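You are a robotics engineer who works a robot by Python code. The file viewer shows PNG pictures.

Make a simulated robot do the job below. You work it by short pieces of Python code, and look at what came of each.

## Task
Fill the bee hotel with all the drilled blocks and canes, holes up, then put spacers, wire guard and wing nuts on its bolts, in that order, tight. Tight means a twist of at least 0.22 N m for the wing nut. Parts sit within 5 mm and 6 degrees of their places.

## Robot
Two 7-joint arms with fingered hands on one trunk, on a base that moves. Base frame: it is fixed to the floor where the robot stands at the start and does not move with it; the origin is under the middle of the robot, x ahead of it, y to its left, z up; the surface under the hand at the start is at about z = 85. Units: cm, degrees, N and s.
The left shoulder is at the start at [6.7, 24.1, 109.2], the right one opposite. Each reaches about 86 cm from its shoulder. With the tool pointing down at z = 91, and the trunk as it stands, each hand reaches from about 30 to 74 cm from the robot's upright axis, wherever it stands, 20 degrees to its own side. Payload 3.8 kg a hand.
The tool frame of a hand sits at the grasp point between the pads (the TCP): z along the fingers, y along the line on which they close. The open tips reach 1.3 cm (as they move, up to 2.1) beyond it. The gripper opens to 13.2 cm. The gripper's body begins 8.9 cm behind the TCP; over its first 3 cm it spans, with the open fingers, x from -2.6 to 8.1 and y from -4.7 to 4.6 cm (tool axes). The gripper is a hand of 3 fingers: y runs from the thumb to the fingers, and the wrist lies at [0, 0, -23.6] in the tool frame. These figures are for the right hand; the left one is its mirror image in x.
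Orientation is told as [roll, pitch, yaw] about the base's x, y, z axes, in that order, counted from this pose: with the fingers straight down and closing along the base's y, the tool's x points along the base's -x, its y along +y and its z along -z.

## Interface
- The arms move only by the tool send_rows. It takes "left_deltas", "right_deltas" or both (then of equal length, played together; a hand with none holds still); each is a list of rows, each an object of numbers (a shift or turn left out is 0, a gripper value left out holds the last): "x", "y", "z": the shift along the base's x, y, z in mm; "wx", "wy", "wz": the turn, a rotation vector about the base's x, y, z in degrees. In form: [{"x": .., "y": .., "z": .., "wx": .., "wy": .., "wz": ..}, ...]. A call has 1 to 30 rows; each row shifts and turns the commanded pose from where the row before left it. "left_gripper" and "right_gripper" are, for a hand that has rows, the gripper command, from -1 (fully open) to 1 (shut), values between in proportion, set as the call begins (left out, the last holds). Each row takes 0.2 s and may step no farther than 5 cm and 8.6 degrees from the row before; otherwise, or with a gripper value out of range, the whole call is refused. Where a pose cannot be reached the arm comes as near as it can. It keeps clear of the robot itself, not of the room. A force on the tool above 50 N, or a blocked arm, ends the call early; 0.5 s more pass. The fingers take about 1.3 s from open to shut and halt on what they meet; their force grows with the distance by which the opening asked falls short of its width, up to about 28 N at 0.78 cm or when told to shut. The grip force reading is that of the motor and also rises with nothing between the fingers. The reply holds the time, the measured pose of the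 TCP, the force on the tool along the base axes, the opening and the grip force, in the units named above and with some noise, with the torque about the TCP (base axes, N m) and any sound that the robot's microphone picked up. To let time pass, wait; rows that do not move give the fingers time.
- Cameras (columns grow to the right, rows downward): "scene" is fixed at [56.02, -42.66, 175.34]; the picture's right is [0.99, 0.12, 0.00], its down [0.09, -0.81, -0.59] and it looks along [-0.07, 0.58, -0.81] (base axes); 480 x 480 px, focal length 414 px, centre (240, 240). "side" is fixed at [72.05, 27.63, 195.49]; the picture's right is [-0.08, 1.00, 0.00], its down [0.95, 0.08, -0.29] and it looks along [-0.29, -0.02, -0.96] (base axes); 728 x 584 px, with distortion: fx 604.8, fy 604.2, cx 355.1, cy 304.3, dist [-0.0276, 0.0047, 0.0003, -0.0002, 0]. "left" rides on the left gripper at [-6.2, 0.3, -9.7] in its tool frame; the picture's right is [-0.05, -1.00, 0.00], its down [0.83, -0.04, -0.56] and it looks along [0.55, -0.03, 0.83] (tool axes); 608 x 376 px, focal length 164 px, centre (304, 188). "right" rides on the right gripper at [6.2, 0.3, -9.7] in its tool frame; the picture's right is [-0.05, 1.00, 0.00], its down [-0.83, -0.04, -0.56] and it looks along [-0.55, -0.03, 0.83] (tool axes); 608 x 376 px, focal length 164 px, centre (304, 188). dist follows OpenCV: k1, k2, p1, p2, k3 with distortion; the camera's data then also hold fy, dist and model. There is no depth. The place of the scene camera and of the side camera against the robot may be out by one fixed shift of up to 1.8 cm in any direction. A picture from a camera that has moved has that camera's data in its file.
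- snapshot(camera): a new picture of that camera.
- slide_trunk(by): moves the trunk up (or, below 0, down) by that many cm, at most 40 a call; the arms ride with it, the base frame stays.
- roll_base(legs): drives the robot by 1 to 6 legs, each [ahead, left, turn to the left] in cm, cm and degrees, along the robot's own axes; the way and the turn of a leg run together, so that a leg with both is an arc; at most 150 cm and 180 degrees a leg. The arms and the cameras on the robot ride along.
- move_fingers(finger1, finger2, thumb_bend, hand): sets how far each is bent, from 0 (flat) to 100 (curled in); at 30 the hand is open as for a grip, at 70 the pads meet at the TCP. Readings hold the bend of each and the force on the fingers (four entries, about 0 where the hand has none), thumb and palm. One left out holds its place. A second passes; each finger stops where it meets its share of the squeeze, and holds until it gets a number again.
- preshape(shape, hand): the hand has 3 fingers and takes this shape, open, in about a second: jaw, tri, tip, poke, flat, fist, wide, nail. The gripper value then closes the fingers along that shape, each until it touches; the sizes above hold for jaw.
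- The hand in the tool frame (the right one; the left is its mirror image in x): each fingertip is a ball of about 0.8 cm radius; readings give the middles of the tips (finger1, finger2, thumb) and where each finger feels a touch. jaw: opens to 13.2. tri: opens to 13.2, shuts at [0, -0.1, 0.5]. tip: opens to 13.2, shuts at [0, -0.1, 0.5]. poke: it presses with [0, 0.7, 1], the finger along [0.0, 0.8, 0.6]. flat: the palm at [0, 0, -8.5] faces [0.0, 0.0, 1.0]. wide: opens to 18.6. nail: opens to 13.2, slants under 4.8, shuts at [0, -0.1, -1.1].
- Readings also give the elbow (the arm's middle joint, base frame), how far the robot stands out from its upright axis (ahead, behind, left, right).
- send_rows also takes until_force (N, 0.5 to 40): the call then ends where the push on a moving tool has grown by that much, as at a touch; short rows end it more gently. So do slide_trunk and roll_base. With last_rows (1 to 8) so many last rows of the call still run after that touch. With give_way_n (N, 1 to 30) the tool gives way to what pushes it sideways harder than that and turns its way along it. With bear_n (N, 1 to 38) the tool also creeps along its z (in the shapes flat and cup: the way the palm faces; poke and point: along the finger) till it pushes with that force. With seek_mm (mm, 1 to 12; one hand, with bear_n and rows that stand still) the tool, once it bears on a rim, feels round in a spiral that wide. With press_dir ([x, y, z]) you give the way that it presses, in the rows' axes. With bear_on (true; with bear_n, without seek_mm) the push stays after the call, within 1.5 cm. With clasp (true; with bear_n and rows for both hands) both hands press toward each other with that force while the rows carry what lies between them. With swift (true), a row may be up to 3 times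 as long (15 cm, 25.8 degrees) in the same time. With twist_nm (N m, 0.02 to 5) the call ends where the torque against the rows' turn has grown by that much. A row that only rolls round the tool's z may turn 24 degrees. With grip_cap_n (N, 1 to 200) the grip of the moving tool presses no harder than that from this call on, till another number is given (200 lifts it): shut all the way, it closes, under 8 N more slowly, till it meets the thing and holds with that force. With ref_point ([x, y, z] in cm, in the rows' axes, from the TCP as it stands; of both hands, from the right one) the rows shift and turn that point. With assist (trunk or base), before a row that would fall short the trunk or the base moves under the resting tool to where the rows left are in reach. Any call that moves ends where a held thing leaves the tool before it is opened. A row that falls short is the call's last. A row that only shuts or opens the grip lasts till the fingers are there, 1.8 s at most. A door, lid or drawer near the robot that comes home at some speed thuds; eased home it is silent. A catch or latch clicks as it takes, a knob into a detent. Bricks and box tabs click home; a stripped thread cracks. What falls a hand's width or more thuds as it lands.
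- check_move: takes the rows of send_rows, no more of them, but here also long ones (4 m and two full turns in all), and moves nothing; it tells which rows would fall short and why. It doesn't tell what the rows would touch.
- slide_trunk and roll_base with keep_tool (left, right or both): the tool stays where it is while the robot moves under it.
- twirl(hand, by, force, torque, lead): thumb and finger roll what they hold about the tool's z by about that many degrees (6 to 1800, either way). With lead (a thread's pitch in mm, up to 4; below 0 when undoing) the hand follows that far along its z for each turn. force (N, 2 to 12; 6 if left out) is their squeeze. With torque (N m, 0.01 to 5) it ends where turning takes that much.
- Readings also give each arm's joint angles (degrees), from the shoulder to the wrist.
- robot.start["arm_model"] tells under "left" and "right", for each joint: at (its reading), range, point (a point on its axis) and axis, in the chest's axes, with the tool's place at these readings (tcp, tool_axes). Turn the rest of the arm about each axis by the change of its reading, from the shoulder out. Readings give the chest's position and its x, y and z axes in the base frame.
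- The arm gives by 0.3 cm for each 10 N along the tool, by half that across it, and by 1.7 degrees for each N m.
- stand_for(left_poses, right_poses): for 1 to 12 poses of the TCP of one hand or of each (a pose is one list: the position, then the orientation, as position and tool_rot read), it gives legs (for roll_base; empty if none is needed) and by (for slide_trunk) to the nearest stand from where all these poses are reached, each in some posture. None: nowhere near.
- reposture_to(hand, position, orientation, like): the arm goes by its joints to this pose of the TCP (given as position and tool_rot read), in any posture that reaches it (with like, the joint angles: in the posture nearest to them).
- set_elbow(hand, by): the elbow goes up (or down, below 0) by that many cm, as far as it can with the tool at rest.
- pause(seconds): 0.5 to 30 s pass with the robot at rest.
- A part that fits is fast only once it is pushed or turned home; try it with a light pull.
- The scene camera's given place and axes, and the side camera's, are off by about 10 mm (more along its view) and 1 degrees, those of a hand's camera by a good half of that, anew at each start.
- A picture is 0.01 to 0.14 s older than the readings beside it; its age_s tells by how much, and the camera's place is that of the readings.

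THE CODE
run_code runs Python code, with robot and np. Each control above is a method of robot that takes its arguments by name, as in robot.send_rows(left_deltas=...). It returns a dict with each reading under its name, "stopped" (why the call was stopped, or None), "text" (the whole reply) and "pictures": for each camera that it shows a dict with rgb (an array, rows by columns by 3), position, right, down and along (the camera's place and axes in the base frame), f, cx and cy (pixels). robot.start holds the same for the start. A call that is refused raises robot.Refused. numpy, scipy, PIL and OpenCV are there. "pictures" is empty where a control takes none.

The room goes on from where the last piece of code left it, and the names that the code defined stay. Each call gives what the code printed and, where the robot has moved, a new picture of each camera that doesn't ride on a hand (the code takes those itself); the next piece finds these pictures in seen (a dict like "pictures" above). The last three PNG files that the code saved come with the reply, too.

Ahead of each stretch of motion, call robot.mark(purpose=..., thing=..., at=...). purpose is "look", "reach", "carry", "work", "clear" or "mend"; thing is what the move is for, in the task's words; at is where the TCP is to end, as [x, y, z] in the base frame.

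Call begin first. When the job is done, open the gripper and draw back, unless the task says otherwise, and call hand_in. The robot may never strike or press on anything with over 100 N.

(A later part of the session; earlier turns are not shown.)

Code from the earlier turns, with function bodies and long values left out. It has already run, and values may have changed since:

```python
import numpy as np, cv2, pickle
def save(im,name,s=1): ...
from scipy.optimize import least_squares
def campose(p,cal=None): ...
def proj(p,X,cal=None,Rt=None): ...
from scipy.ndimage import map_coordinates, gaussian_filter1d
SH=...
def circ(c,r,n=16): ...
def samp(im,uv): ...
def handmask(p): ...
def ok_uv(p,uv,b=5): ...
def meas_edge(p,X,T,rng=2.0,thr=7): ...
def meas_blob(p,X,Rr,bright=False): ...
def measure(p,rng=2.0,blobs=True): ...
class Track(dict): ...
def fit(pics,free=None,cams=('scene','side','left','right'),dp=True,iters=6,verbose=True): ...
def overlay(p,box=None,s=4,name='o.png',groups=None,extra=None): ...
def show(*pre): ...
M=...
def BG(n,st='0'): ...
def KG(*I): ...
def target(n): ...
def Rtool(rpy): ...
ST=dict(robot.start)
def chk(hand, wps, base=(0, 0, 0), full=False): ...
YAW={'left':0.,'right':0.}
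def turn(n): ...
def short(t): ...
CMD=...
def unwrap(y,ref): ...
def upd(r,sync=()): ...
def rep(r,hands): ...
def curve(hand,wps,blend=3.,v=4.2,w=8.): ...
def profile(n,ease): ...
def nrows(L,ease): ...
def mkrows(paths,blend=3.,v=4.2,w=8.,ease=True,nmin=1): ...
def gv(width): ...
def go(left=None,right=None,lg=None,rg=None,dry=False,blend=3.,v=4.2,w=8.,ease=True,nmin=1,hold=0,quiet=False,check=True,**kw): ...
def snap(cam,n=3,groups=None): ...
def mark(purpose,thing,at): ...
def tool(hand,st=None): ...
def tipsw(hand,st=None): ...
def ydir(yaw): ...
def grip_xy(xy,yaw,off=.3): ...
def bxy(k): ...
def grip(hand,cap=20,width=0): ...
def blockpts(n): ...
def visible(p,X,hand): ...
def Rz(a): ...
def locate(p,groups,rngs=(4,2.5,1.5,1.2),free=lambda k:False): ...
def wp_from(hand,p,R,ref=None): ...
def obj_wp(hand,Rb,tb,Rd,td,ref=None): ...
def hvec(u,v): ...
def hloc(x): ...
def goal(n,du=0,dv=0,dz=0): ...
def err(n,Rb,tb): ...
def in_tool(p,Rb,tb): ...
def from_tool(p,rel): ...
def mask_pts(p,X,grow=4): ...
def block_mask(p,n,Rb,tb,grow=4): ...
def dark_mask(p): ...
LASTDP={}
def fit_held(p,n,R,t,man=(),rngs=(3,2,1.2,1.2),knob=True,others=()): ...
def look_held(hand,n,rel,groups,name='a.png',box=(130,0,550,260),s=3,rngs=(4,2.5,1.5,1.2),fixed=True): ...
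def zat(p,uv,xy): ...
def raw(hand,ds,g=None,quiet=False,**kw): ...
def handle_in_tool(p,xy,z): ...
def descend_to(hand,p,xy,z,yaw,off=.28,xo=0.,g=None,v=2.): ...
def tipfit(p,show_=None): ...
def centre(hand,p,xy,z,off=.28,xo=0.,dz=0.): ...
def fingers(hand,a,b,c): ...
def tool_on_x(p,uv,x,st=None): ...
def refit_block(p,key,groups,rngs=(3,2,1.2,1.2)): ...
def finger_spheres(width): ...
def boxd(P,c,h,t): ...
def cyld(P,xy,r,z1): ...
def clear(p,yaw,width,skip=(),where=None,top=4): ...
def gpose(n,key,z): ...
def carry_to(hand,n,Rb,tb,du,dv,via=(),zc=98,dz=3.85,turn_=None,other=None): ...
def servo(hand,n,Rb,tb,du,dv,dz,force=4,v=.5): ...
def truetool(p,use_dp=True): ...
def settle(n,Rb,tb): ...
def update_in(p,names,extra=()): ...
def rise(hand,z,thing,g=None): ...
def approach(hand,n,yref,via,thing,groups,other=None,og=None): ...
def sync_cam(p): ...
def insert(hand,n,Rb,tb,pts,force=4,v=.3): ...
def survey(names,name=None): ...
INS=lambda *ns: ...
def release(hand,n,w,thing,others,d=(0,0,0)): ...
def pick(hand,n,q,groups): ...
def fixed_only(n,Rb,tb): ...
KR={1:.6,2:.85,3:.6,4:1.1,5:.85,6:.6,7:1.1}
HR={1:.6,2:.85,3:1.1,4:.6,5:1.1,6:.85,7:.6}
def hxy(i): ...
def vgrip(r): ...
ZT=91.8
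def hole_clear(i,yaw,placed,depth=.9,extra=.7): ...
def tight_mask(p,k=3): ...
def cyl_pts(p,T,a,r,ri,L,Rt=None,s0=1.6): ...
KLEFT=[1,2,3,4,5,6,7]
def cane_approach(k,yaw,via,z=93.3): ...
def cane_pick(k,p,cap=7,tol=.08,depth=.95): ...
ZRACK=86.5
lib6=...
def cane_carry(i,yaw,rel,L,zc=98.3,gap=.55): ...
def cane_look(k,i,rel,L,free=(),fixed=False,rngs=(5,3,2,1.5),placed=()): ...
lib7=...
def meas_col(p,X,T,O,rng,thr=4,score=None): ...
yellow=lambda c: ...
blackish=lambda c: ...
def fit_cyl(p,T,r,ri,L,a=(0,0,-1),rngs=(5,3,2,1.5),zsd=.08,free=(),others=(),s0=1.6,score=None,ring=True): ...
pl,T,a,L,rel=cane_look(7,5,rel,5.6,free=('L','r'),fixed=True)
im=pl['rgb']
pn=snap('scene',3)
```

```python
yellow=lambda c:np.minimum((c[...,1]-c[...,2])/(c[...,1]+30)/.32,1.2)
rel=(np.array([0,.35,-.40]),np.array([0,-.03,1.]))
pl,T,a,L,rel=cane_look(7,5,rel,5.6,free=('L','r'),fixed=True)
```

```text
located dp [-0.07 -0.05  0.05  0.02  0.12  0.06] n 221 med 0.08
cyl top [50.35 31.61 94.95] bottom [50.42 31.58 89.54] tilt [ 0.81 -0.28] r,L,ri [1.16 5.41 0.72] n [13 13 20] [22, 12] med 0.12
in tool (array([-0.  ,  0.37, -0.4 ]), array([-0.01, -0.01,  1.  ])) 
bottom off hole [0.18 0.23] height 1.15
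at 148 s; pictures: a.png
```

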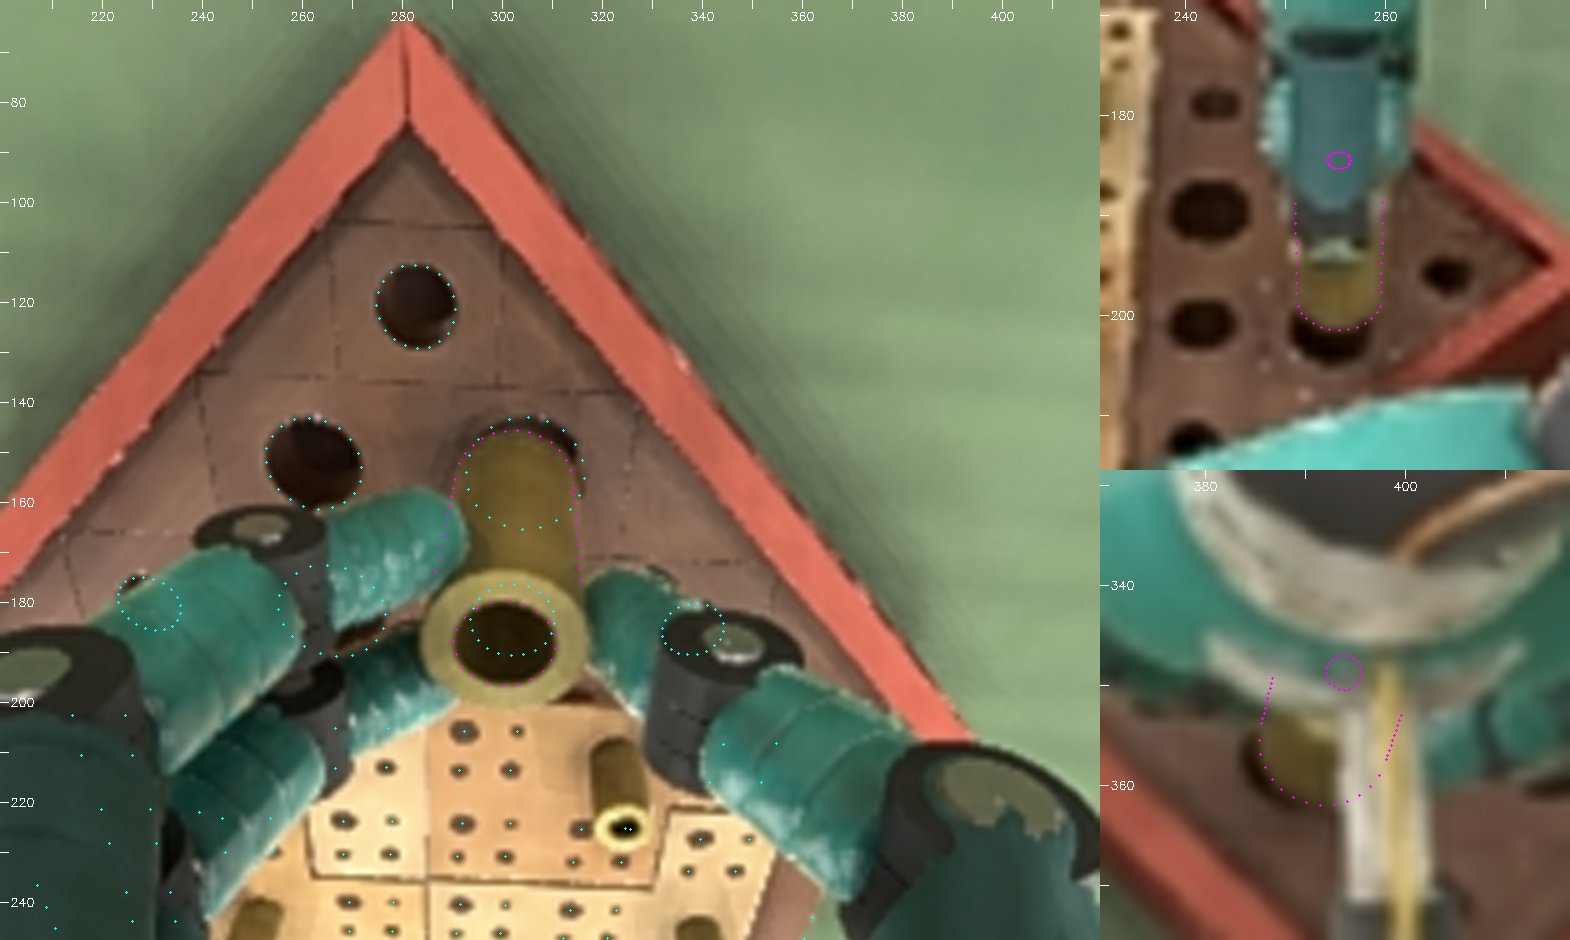

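```python
print({j:round(M[f'h{j}.r'],2) for j in HR},{j:round(M[f'k{j}.r'],2) for j in KR})
KR={1:.65,2:.9,3:.65,4:1.15,5:.9,6:.65,7:1.15}; HR={1:.65,2:.9,3:1.15,4:.65,5:1.15,6:.9,7:.65}; LC=5.4; ZT=91.6
def cane_servo(i,T,a,L,h):
    B=T+a*L; d=np.r_[hxy(i),M['zh']+h]-B; w=wp_from('left',CMD['left']['p']+d,CMD['left']['R']); w0=list(w); w0[2]-=.6*d[2]
    return go(left=[w0,w],v=.5,ease=False,blend=.1,quiet=True,until_force=2.5)
def cane_in(i,T,a,L):
    B=T+a*L; d=np.r_[hxy(i)-B[:2],0]; top=hxy(i)-T[:2]; p0=CMD['left']['p']; R=CMD['left']['R']; h=B[2]-M['zh']
    w=[wp_from('left',p0+d+[0,0,-max(0,h-.08)],R),wp_from('left',p0+d+[0,0,-h-.5],R),wp_from('left',p0+np.r_[top,-h-2.1],R)]
    return go(left=w,v=.3,ease=False,blend=.05,until_force=2.5)
r=cane_servo(5,T,a,LC,.2); print(r['stopped'])
pl,T,a,L,rel=cane_look(7,5,rel,LC,rngs=(2.5,1.5,1.5),fixed=True)
if np.linalg.norm((T+a*L)[:2]-hxy(5))<.2 and not r['stopped']:
    r=cane_in(5,T,a,L); print(ST['left_finger forces'])
    pl,T,a,L,rel=cane_look(7,5,rel,M['zk']-88.4,rngs=(2.5,1.5))
```

```text
{1: np.float64(0.71), 2: np.float64(0.98), 3: np.float64(1.24), 4: np.float64(0.71), 5: np.float64(1.23), 6: np.float64(0.99), 7: np.float64(0.73)} {1: np.float64(0.34), 2: np.float64(0.51), 3: np.float64(0.34), 4: np.float64(0.69), 5: np.float64(0.54), 6: np.float64(0.36), 7: np.float64(0.69)}
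None
located dp [-0.01 -0.03  0.06 -0.08  0.    0.12] n 206 med 0.08
cyl top [50.22 31.38 93.89] bottom [50.42 31.39 88.5 ] tilt [2.15 0.12] r,L,ri [1.15 5.4  0.72] n [13 13 20] [22, 21] med 0.11
in tool (array([ 0.01,  0.37, -0.37]), array([-0.03, -0.  ,  1.  ])) 
bottom off hole [0.18 0.04] height 0.11
t 151.4 stopped None
  left pos [50.28, 31.14, 91.28] rot [0.2, -0.2, 3.6] cmd [50.28 30.99 91.31] F [-0.6, 0.0, 0.4] M [0.0, 0.02, -0.01] w 1.55 g 7.2 ff [3.0, 3.4, 0.1]
  * left_touch: [[-0.66, 1.25, 0.45], [0.81, 1.2, 0.52], [-0.07, -0.74, 0.39]]
  * left joints allow a turn about the tool's z of: [150.0, -190.0]
[3.0, 3.4, 0.1, 0.0, 5.6, 0.0]
located dp [ 0.05  0.09  0.09 -0.08  0.08  0.03] n 201 med 0.09
cyl top [50.2  31.41 91.66] bottom [50.52 31.36 89.06] tilt [ 7.05 -1.3 ] r,L,ri [1.15 2.62 0.74] n [ 9 12 20] [] med 0.17
in tool (array([ 0.  ,  0.36, -0.39]), array([-0.12, -0.03,  0.99])) 
bottom off hole [0.28 0.01] height 0.67
at 151 s; pictures: scene, side, a.png
```

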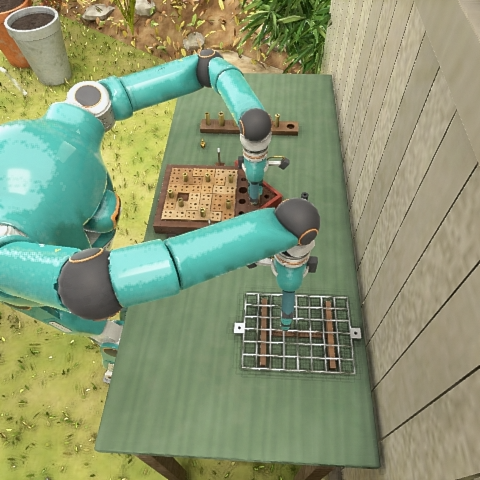

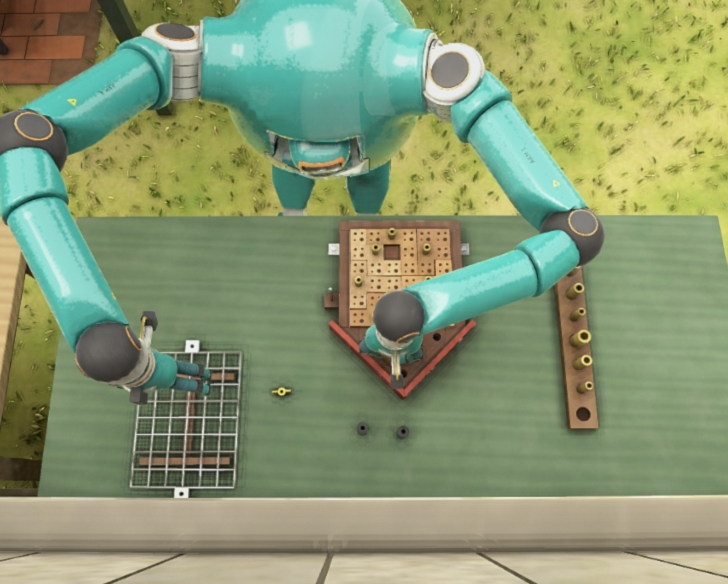

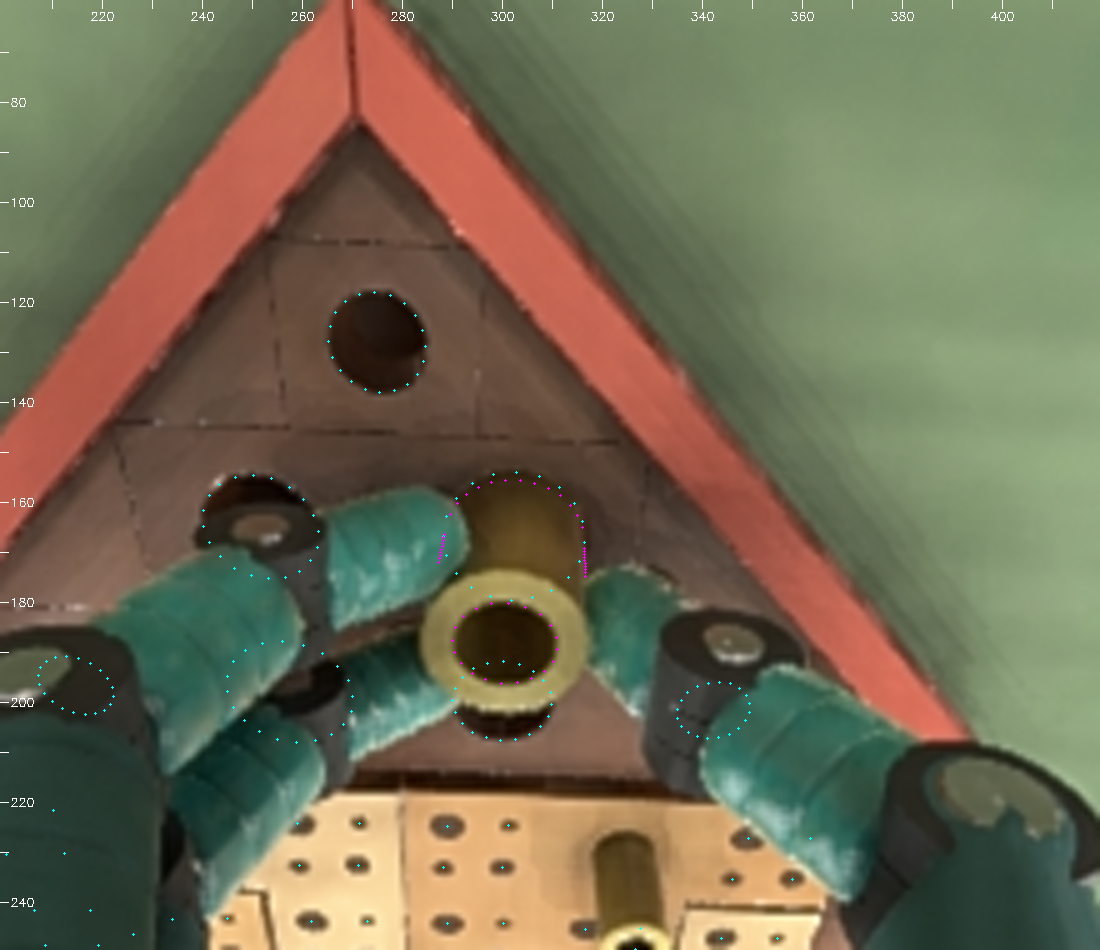

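```python
PLACED=[]
def cane_release(k,i):
    w,off=vgrip(KR[k]); p0=CMD['left']['p']; mark('clear','cane',[p0[0],p0[1],94.2])
    r=raw('left',[[0,0,0],[0,0,.1],[0,0,.9],[0,0,2.]],g=gv(w+.7),quiet=True); print(r['stopped'],ST['left_width'],ST['left_finger forces']); PLACED.append(i)
def vgrip(r):
    D=r+.74; h=np.sqrt(D*D-1.44); gap=h+D; return gap-1.66,gap/2-h+.04
def cane_pick(k,p,cap=7,tol=.08,depth=.95):
    w,off=vgrip(KR[k]); yaw=YAW['left']; xy=bxy(f'k{k}'); g=xy-off*ydir(yaw); z=M['zk']-depth+.5
    r=go(left=[[*g,92.4,yaw],[*g,z,yaw]],blend=.4,v=1.0,until_force=4,quiet=True,grip_cap_n=cap); assert not r['stopped']
    for it in range(2):
        q=snap('left',3); q['dp']=p['dp'].copy(); q['mask']=tight_mask(q); locate(q,KG(*KLEFT),rngs=(3,2,1.5,1.2)); sync_cam(q); h=handle_in_tool(q,xy,M['zk']-depth); print('cane in tool',h)
        if (abs(h[0])<tol and abs(h[1]-off)<.25) or it==1: break
        centre('left',q,xy,M['zk']-depth,off=off)
    if KR[k]<.7: r=fingers('left',70,70,70)
    else: r=grip('left',cap); print(ST['left_finger forces'])
    p2=snap('left',3); p2['dp']=q['dp'].copy(); p2['mask']=tight_mask(p2)
    T,a,r_,L,X=fit_cyl(p2,np.r_[xy,M['zk']],KR[k],M[f'k{k}.r']+.03,M['zk']-ZRACK,zsd=.02); tt,Rt=truetool(p2); rel=(Rt.T@(T-tt),Rt.T@a); print('in tool',rel)
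    save(np.hstack([overlay(q,(250,110,360,230),5,None),overlay(p2,(250,110,360,230),5,None,[],X)]),'b.png'); KLEFT.remove(k); return rel
cane_release(7,5)
pl=cane_approach(6,4,[[51,38,96.5,4]])
rel=cane_pick(6,pl,cap=5)
```

```text
None 2.28 [0.1, 0.1, 0.0, 0.1, 0.0, 0.0]
t 156.0 stopped None
  left pos [53.6, 65.77, 93.32] rot [0.1, -0.4, 4.1] cmd [53.57 65.78 93.3 ] F [-0.7, -0.9, -0.2] M [-0.03, -0.04, 0.03] w 1.92 g 0.1 ff [0.0, 0.0, 0.1]
  * left joints allow a turn about the tool's z of: [90.0, -250.0]
located dp [-0.01 -0.06  0.02 -0.08  0.14  0.06] n 206 med 0.12
cane in tool [0.06 0.49 2.26]
located dp [-0.01  0.04  0.09  0.01  0.    0.09] n 132 med 0.1
cane in tool [0.03 0.38 0.64]
t 158.8 stopped None
  left pos [53.53, 66.02, 90.67] rot [0.2, -0.4, 4.1] cmd [53.6  65.79 90.71] F [0.9, -0.8, -0.7] M [-0.04, -0.01, -0.03] w 1.07 g 1.2 ff [0.5, 0.5, 0.1]
  * left_mean force: [-0.02, -0.07, 0.1]
  * left_touch: [[-0.51, 0.85, 0.55], [0.57, 0.83, 0.56], [0.0, -0.31, 0.45]]
  * right_mean force: [0.13, 0.23, 0.28]
  tips [[-1.13, 1.3, 0.55], [1.15, 1.27, 0.59], [0.04, -1.08, 0.39]] [67.0, 67.0, 69.0] [0.5, 0.5, 0.1, 0.1, 0.8, 0.0]
cyl top [53.42 66.29 91.02] bottom [53.56 66.1  86.5 ] tilt [ 1.68 -2.3 ] r,L,ri [0.65 4.52 0.41] n [10 13 20] [] med 0.09
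in tool (array([ 0.13,  0.47, -0.29]), array([-0.02, -0.04,  1.  ]))
at 159 s; pictures: scene, side, a.png, b.png
```

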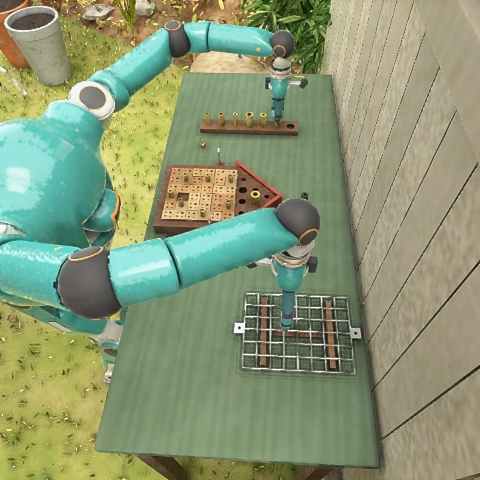

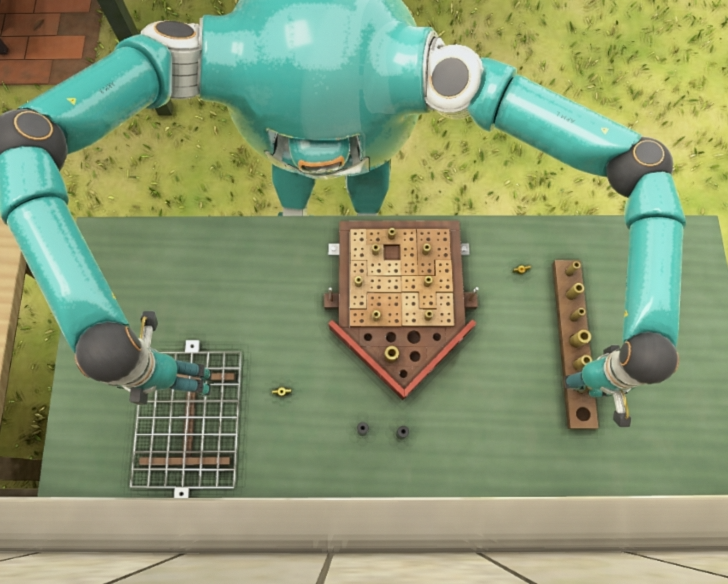

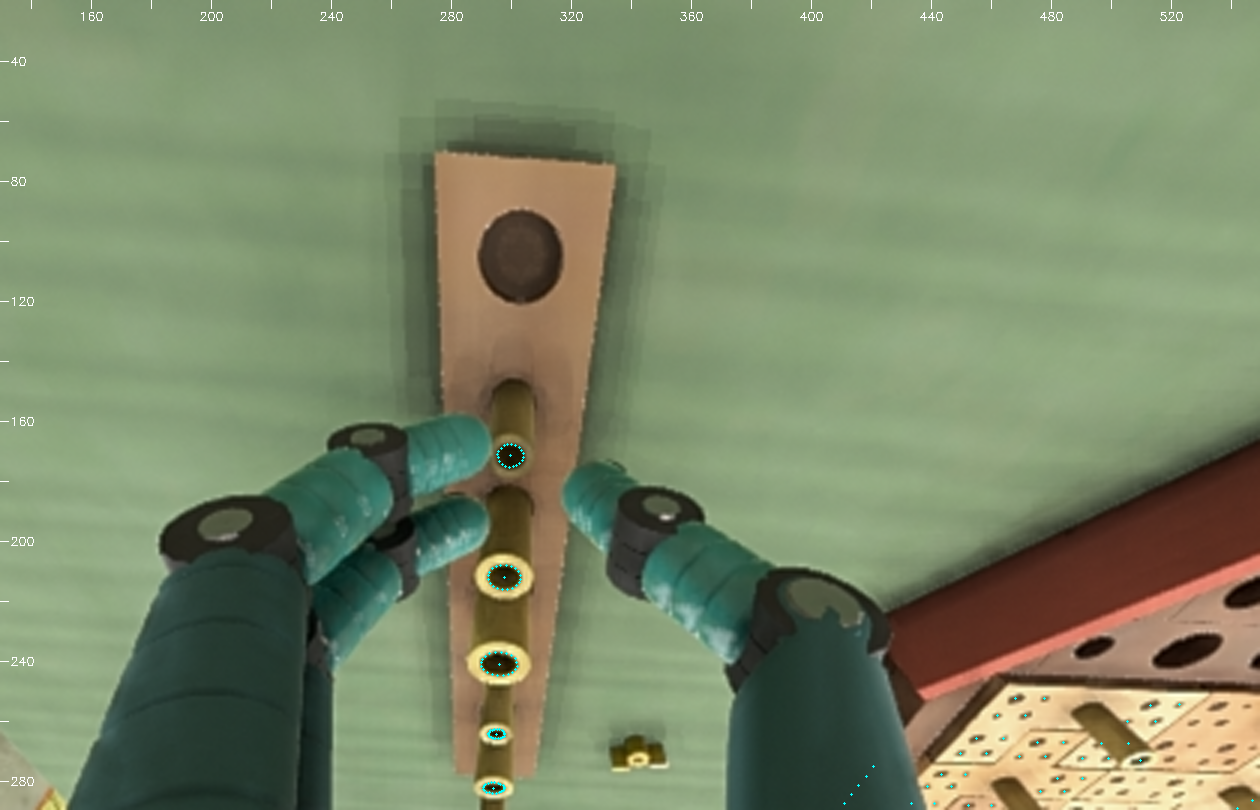

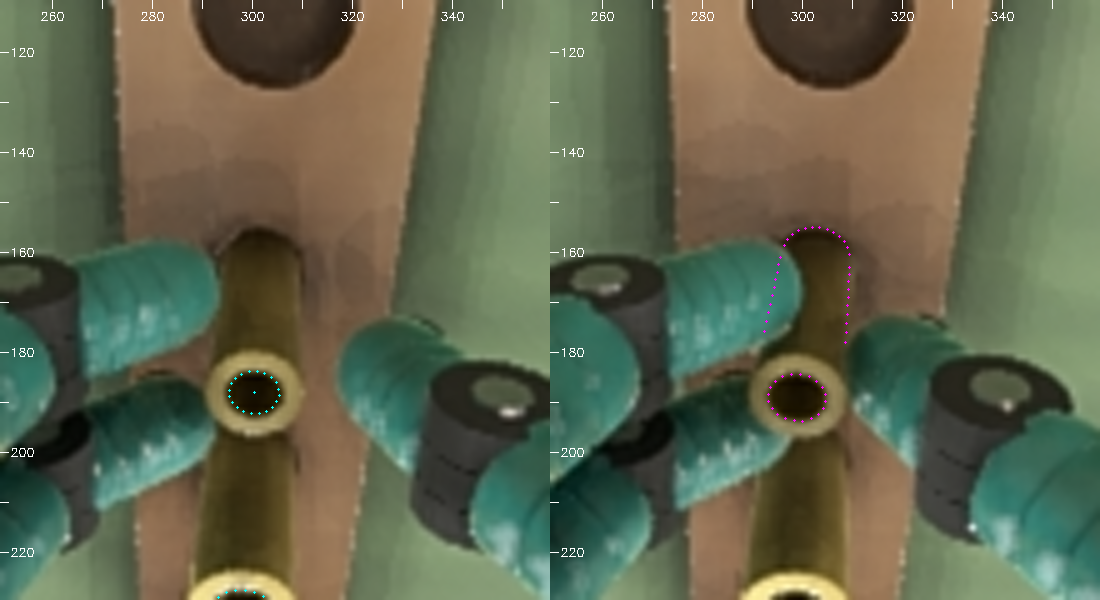

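```python
r=upd(robot.pause(seconds=.5)); print(ST['left_finger forces'],ST['left_fingertips'],ST['left_bend'],ST['left_gripper_force'])
```

```text
[1.1, 1.5, 0.1, 0.1, 2.0, 0.1] [[-1.23, 1.18, 0.67], [1.15, 1.27, 0.59], [-0.04, -0.94, 0.35]] [67.0, 67.0, 70.0] 2.3
at 159 s; pictures: scene, side
```

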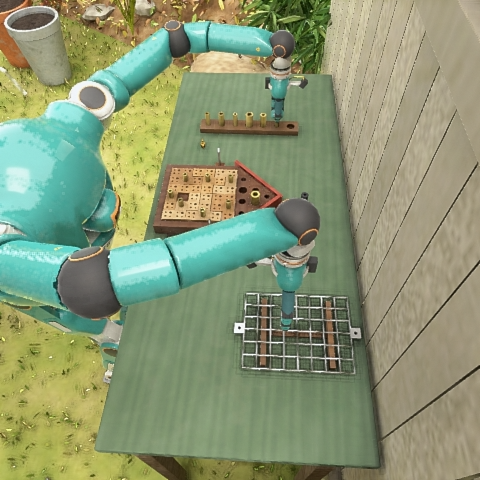

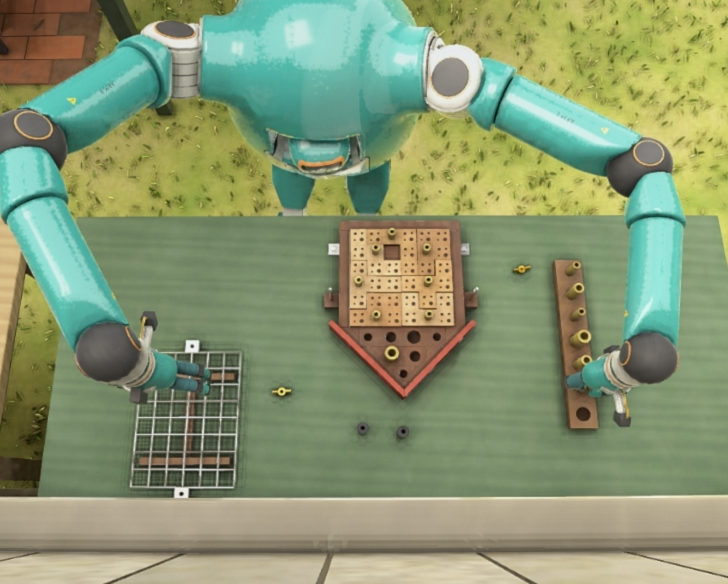

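```python
rel=(np.array([.05,.5,-.3]),np.array([0,-.03,1.]))
cane_carry(1,0,rel,LC,gap=1.0)
pl,T,a,L,rel=cane_look(6,1,rel,LC,fixed=True,placed=PLACED)
```

```text
t 162.8 stopped None
  left pos [47.04, 26.56, 94.53] rot [-0.3, 0.2, -0.3] cmd [47.01 26.65 94.49] F [0.1, 0.1, -0.4] M [-0.01, -0.02, -0.03] w 0.85 g 2.7 ff [1.3, 1.8, 0.1]
  * left_touch: [[-0.56, 0.96, 0.55], [0.57, 0.87, 0.71], [0.06, -0.11, 0.61]]
  * left joints allow a turn about the tool's z of: [150.0, -190.0]
[1.3, 1.8, 0.1, 0.0, 2.2, 0.1] [[-1.23, 1.18, 0.67], [1.26, 1.17, 0.72], [0.0, -0.92, 0.52]]
located dp [ 0.03  0.03 -0.03 -0.06  0.16  0.45] n 214 med 0.09
cyl top [46.9  27.21 94.76] bottom [47.17 26.72 89.39] tilt [ 2.79 -5.22] r,L,ri [0.65 5.4  0.4 ] n [12 13 20] [23, 8] med 0.14
in tool (array([ 0.08,  0.63, -0.3 ]), array([-0.06, -0.09,  0.99])) 
bottom off hole [ 0.21 -0.27] height 1.0
at 163 s; pictures: scene, side, a.png
```

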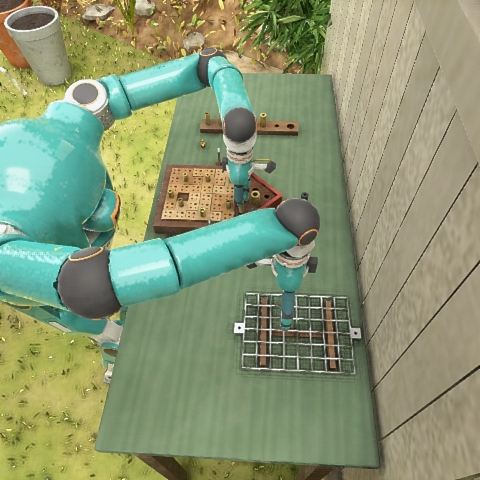

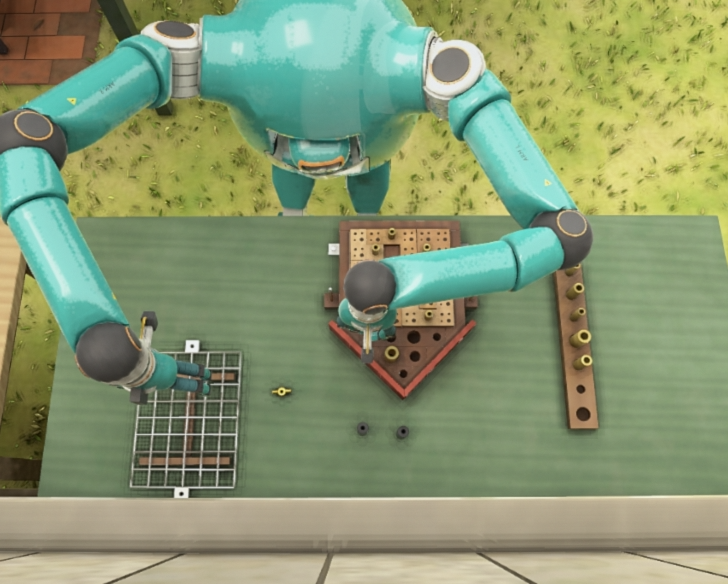

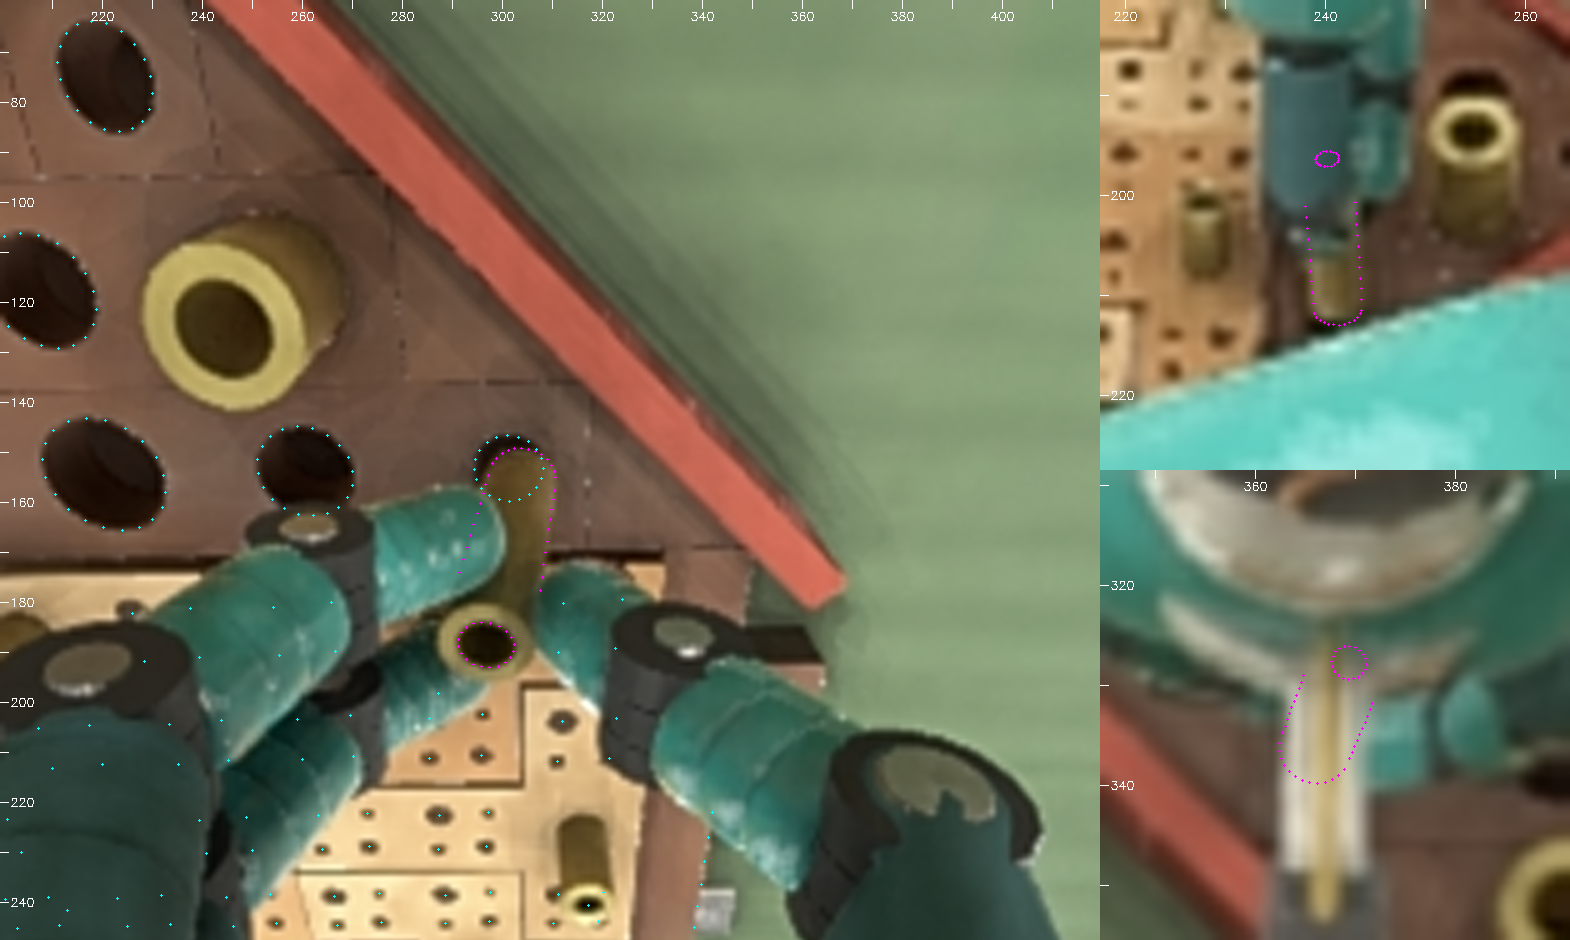

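```python
def cane_where(k,i,rel,L,name='a.png',draw=True):
    p=snap('left',3); p['dp']=LASTDP['left'].copy(); tt,Rt=truetool(p); T=tt+Rt@rel[0]; a=Rt@rel[1]
    X=np.vstack([np.c_[circ(c[:2],KR[k]+.1)[0],np.full(16,c[2])] for c in(T,T+a*L)]); m=dark_mask(p)|mask_pts(p,X,3)
    for j in PLACED: m|=mask_pts(p,np.vstack([np.c_[circ(hxy(j),HR[j]+.1)[0],np.full(16,z)] for z in(88.4,ZT)]),2)
    p['mask']=m; locate(p,[('he','out')]+[('he',f'h{j}') for j in HR if j not in PLACED]+sum([BG(n,'in')[1:] for n in SH],[])); sync_cam(p)
    tt,Rt=truetool(p); T=tt+Rt@rel[0]; a=Rt@rel[1]; B=T+a*L; print('top',T,'bottom off hole',B[:2]-hxy(i),'height',round(B[2]-M['zh'],2))
    return p,T,a,overlay(p,(255,125,355,225),6,None,extra=cyl_pts(p,T,a,KR[k],KR[k]*.62,L)[0])
def cane_finish(k,i,T,a,rel):
    r=cane_servo(i,T,a,LC,.25); assert not r['stopped']
    p,T,a,im1=cane_where(k,i,rel,LC); assert np.linalg.norm((T+a*LC)[:2]-hxy(i))<.25
    r=cane_in(i,T,a,LC); print(ST['left_finger forces'])
    p,T,a,im2=cane_where(k,i,rel,LC); save(np.hstack([im1,im2]),'b.png'); return p
pl=cane_finish(6,1,T,a,rel)
```

```text
located dp [-0.01  0.02 -0.04  0.02  0.09  0.09] n 222 med 0.11
top [46.67 27.51 93.97] bottom off hole [-0.03  0.01] height 0.21
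t 165.7 stopped None
  left pos [47.16, 26.55, 91.4] rot [-0.3, 0.2, -0.3] cmd [47.04 26.36 91.36] F [-0.8, 0.0, -0.1] M [0.01, 0.02, 0.0] w 0.86 g 2.9 ff [1.2, 2.2, 0.1]
  * left_touch: [[-0.51, 1.03, 0.6], [0.6, 0.82, 0.72], [0.12, -0.12, 0.48]]
  * left joints allow a turn about the tool's z of: [150.0, -190.0]
[1.2, 2.2, 0.1, 0.0, 2.1, 0.0]
located dp [ 0.03  0.14  0.07 -0.07  0.02  0.11] n 218 med 0.1
top [47.01 27.   91.68] bottom off hole [ 0.32 -0.48] height -2.08
at 166 s; pictures: scene, side, b.png
```

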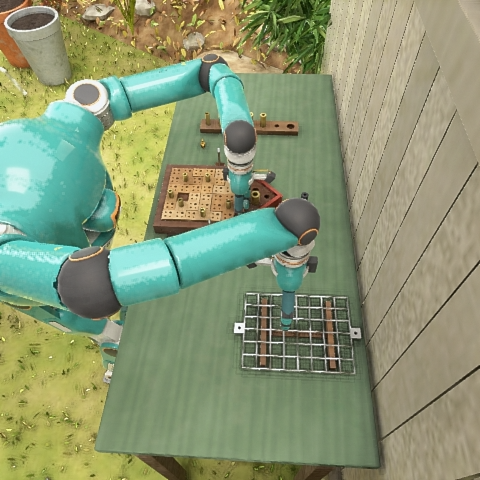

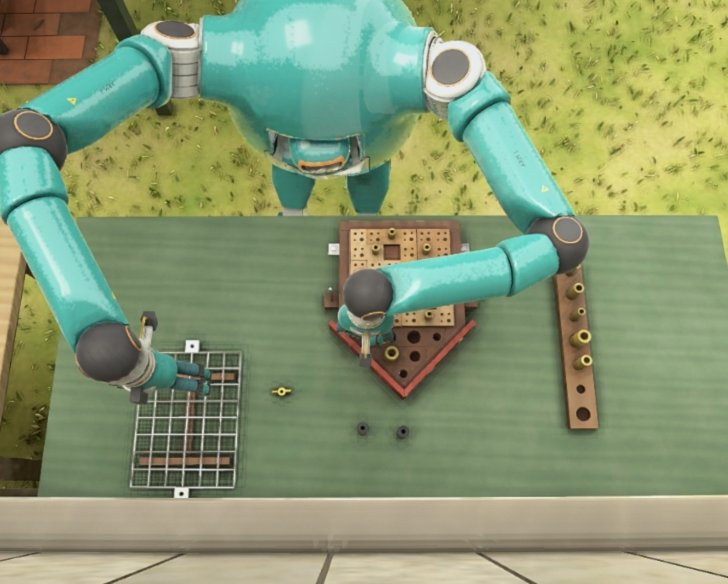

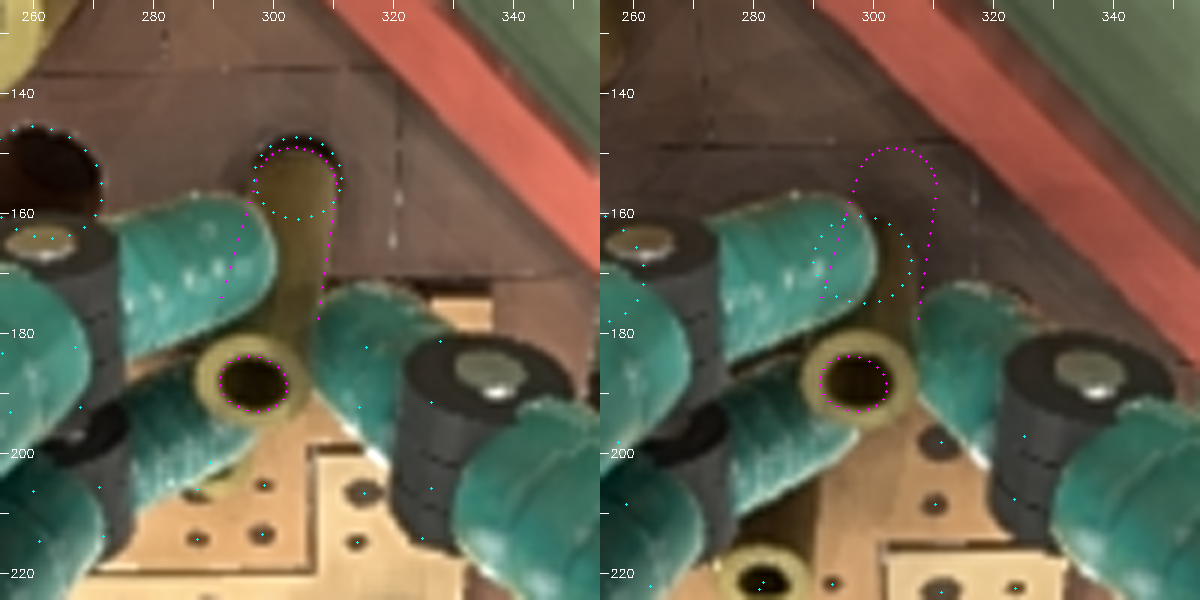

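```python
import inspect
from PIL import Image
a=snap('side',1); b=snap('scene',1)
Image.fromarray(a['rgb'].astype(np.uint8)).save('a.png'); Image.fromarray(b['rgb'].astype(np.uint8)).resize((960,960),Image.LANCZOS).save('b.png')
for k in range(1,8): print(k,KR[k],bxy(f'k{k}'),'| hole',k,HR.get(k),hxy(k))
print(M['zk'],M['zh'],ZT,LC)
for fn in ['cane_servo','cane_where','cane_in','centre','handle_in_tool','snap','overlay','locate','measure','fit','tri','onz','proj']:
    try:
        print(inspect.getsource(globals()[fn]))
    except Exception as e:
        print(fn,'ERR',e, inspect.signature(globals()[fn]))
```

```text
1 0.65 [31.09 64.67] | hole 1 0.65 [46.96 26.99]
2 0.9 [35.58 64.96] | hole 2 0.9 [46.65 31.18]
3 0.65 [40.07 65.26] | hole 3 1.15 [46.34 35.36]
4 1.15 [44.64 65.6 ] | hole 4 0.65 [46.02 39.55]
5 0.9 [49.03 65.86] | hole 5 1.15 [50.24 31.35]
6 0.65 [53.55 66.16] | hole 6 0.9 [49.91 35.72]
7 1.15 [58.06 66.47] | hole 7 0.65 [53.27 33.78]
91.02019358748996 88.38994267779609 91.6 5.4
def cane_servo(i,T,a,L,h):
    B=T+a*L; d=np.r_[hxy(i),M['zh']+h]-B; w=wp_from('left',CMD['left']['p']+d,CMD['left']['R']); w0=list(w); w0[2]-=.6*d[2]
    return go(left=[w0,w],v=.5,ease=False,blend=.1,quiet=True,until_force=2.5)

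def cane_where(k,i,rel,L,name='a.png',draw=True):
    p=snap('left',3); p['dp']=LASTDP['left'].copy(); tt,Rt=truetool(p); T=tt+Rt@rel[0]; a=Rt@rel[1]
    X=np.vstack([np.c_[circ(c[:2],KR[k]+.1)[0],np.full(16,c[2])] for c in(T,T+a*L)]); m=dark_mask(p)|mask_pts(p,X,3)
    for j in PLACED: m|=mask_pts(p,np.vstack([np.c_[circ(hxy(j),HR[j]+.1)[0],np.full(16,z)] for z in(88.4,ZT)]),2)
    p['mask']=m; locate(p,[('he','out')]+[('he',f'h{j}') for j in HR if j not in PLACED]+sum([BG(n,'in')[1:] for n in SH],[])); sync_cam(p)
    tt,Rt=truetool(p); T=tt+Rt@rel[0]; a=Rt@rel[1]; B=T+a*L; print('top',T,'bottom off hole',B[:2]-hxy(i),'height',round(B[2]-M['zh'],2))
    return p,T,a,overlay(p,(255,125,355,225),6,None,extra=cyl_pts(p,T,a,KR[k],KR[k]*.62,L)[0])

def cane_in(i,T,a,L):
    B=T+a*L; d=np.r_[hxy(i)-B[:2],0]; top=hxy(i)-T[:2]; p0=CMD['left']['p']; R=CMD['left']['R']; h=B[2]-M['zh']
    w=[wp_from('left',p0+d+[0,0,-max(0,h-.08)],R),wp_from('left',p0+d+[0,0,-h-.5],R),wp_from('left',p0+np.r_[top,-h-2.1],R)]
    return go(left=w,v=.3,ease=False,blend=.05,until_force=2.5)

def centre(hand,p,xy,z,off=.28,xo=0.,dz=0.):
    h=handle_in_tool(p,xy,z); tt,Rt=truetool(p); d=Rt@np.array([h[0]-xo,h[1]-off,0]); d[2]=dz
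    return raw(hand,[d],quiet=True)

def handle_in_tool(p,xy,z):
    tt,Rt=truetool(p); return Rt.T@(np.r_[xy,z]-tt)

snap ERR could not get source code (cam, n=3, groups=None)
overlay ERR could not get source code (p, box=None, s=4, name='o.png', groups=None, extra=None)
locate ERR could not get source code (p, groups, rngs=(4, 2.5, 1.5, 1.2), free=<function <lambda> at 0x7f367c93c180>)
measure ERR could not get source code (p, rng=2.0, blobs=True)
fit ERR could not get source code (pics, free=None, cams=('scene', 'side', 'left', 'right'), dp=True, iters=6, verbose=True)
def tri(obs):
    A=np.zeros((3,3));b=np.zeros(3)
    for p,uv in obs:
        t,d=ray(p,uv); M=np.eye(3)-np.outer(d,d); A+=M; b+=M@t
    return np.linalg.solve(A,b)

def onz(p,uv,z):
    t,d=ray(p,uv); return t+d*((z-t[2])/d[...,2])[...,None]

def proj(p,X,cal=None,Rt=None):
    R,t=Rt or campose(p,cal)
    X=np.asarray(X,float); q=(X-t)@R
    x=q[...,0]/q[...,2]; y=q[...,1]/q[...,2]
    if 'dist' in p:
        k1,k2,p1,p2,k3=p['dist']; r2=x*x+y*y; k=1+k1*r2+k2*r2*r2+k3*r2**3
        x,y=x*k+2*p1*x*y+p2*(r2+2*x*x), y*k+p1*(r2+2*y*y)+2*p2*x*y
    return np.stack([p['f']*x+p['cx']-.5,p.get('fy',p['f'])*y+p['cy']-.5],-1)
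at 166 s; pictures: a.png, b.png
```

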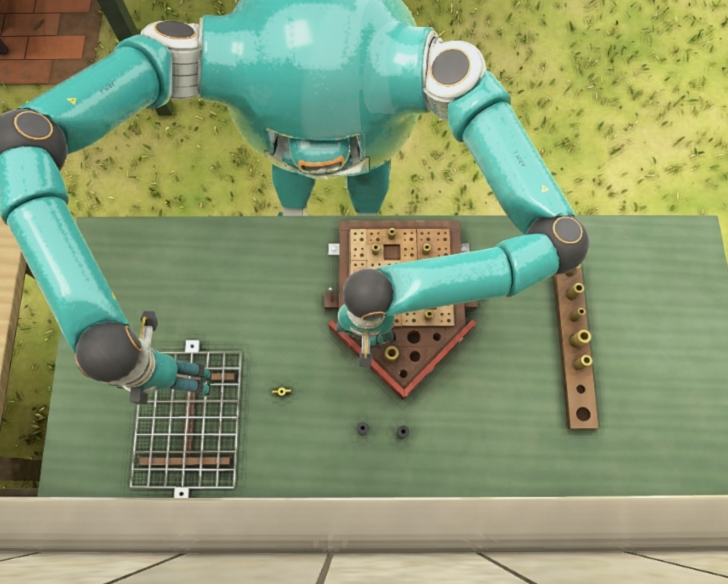

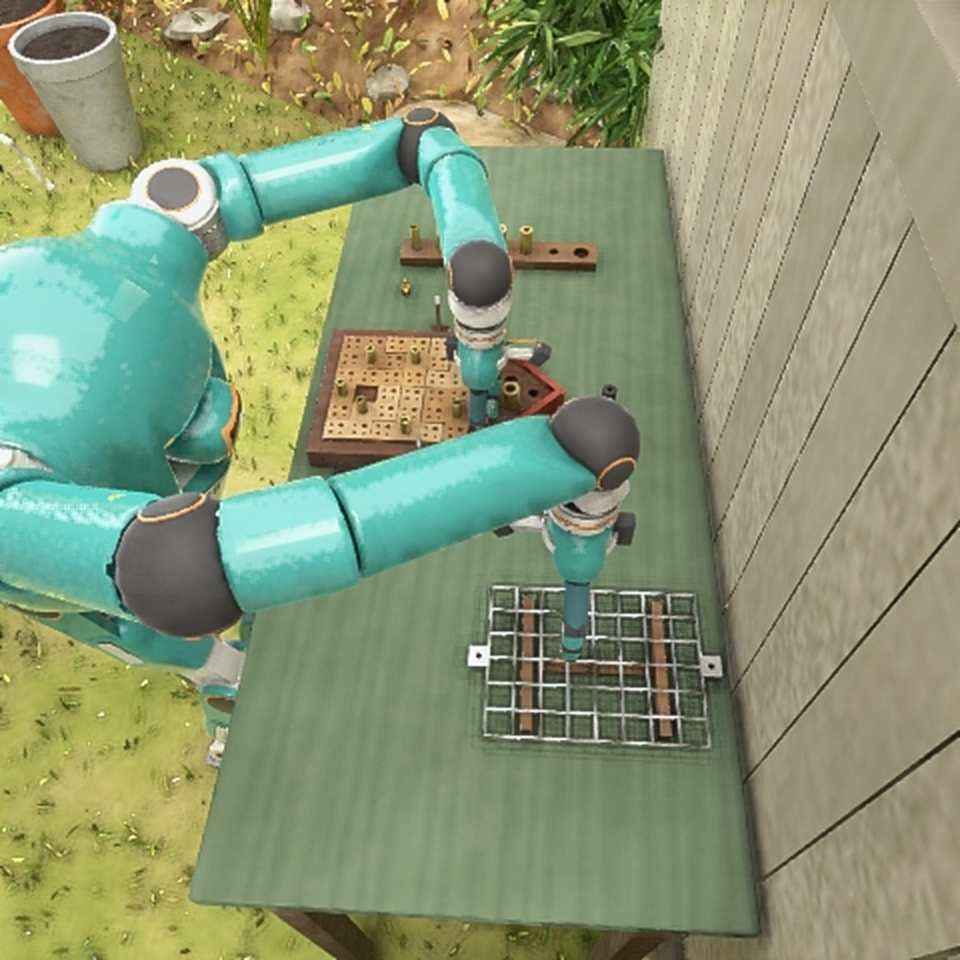

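```python
cane_release(6,1)
pl=cane_approach(1,4,[[45.5,30,96.5,0]])
```

```text
None 1.23 [0.1, 0.0, 0.0, 0.0, 0.1, 0.0]
t 170.7 stopped None
  left pos [31.09, 64.4, 93.47] rot [0.0, -0.1, 4.0] cmd [31.12 64.29 93.3 ] F [-0.5, -0.3, 0.0] M [0.0, 0.01, -0.03] w 1.79 g 0.1 ff [0.1, 0.1, 0.0]
  * left joints allow a turn about the tool's z of: [100.0, -260.0]
located dp [-0.02  0.08  0.06 -0.18  0.01  0.16] n 119 med 0.15
cane in tool [-0.04  0.42  2.31]
at 171 s; pictures: scene, side, a.png
```

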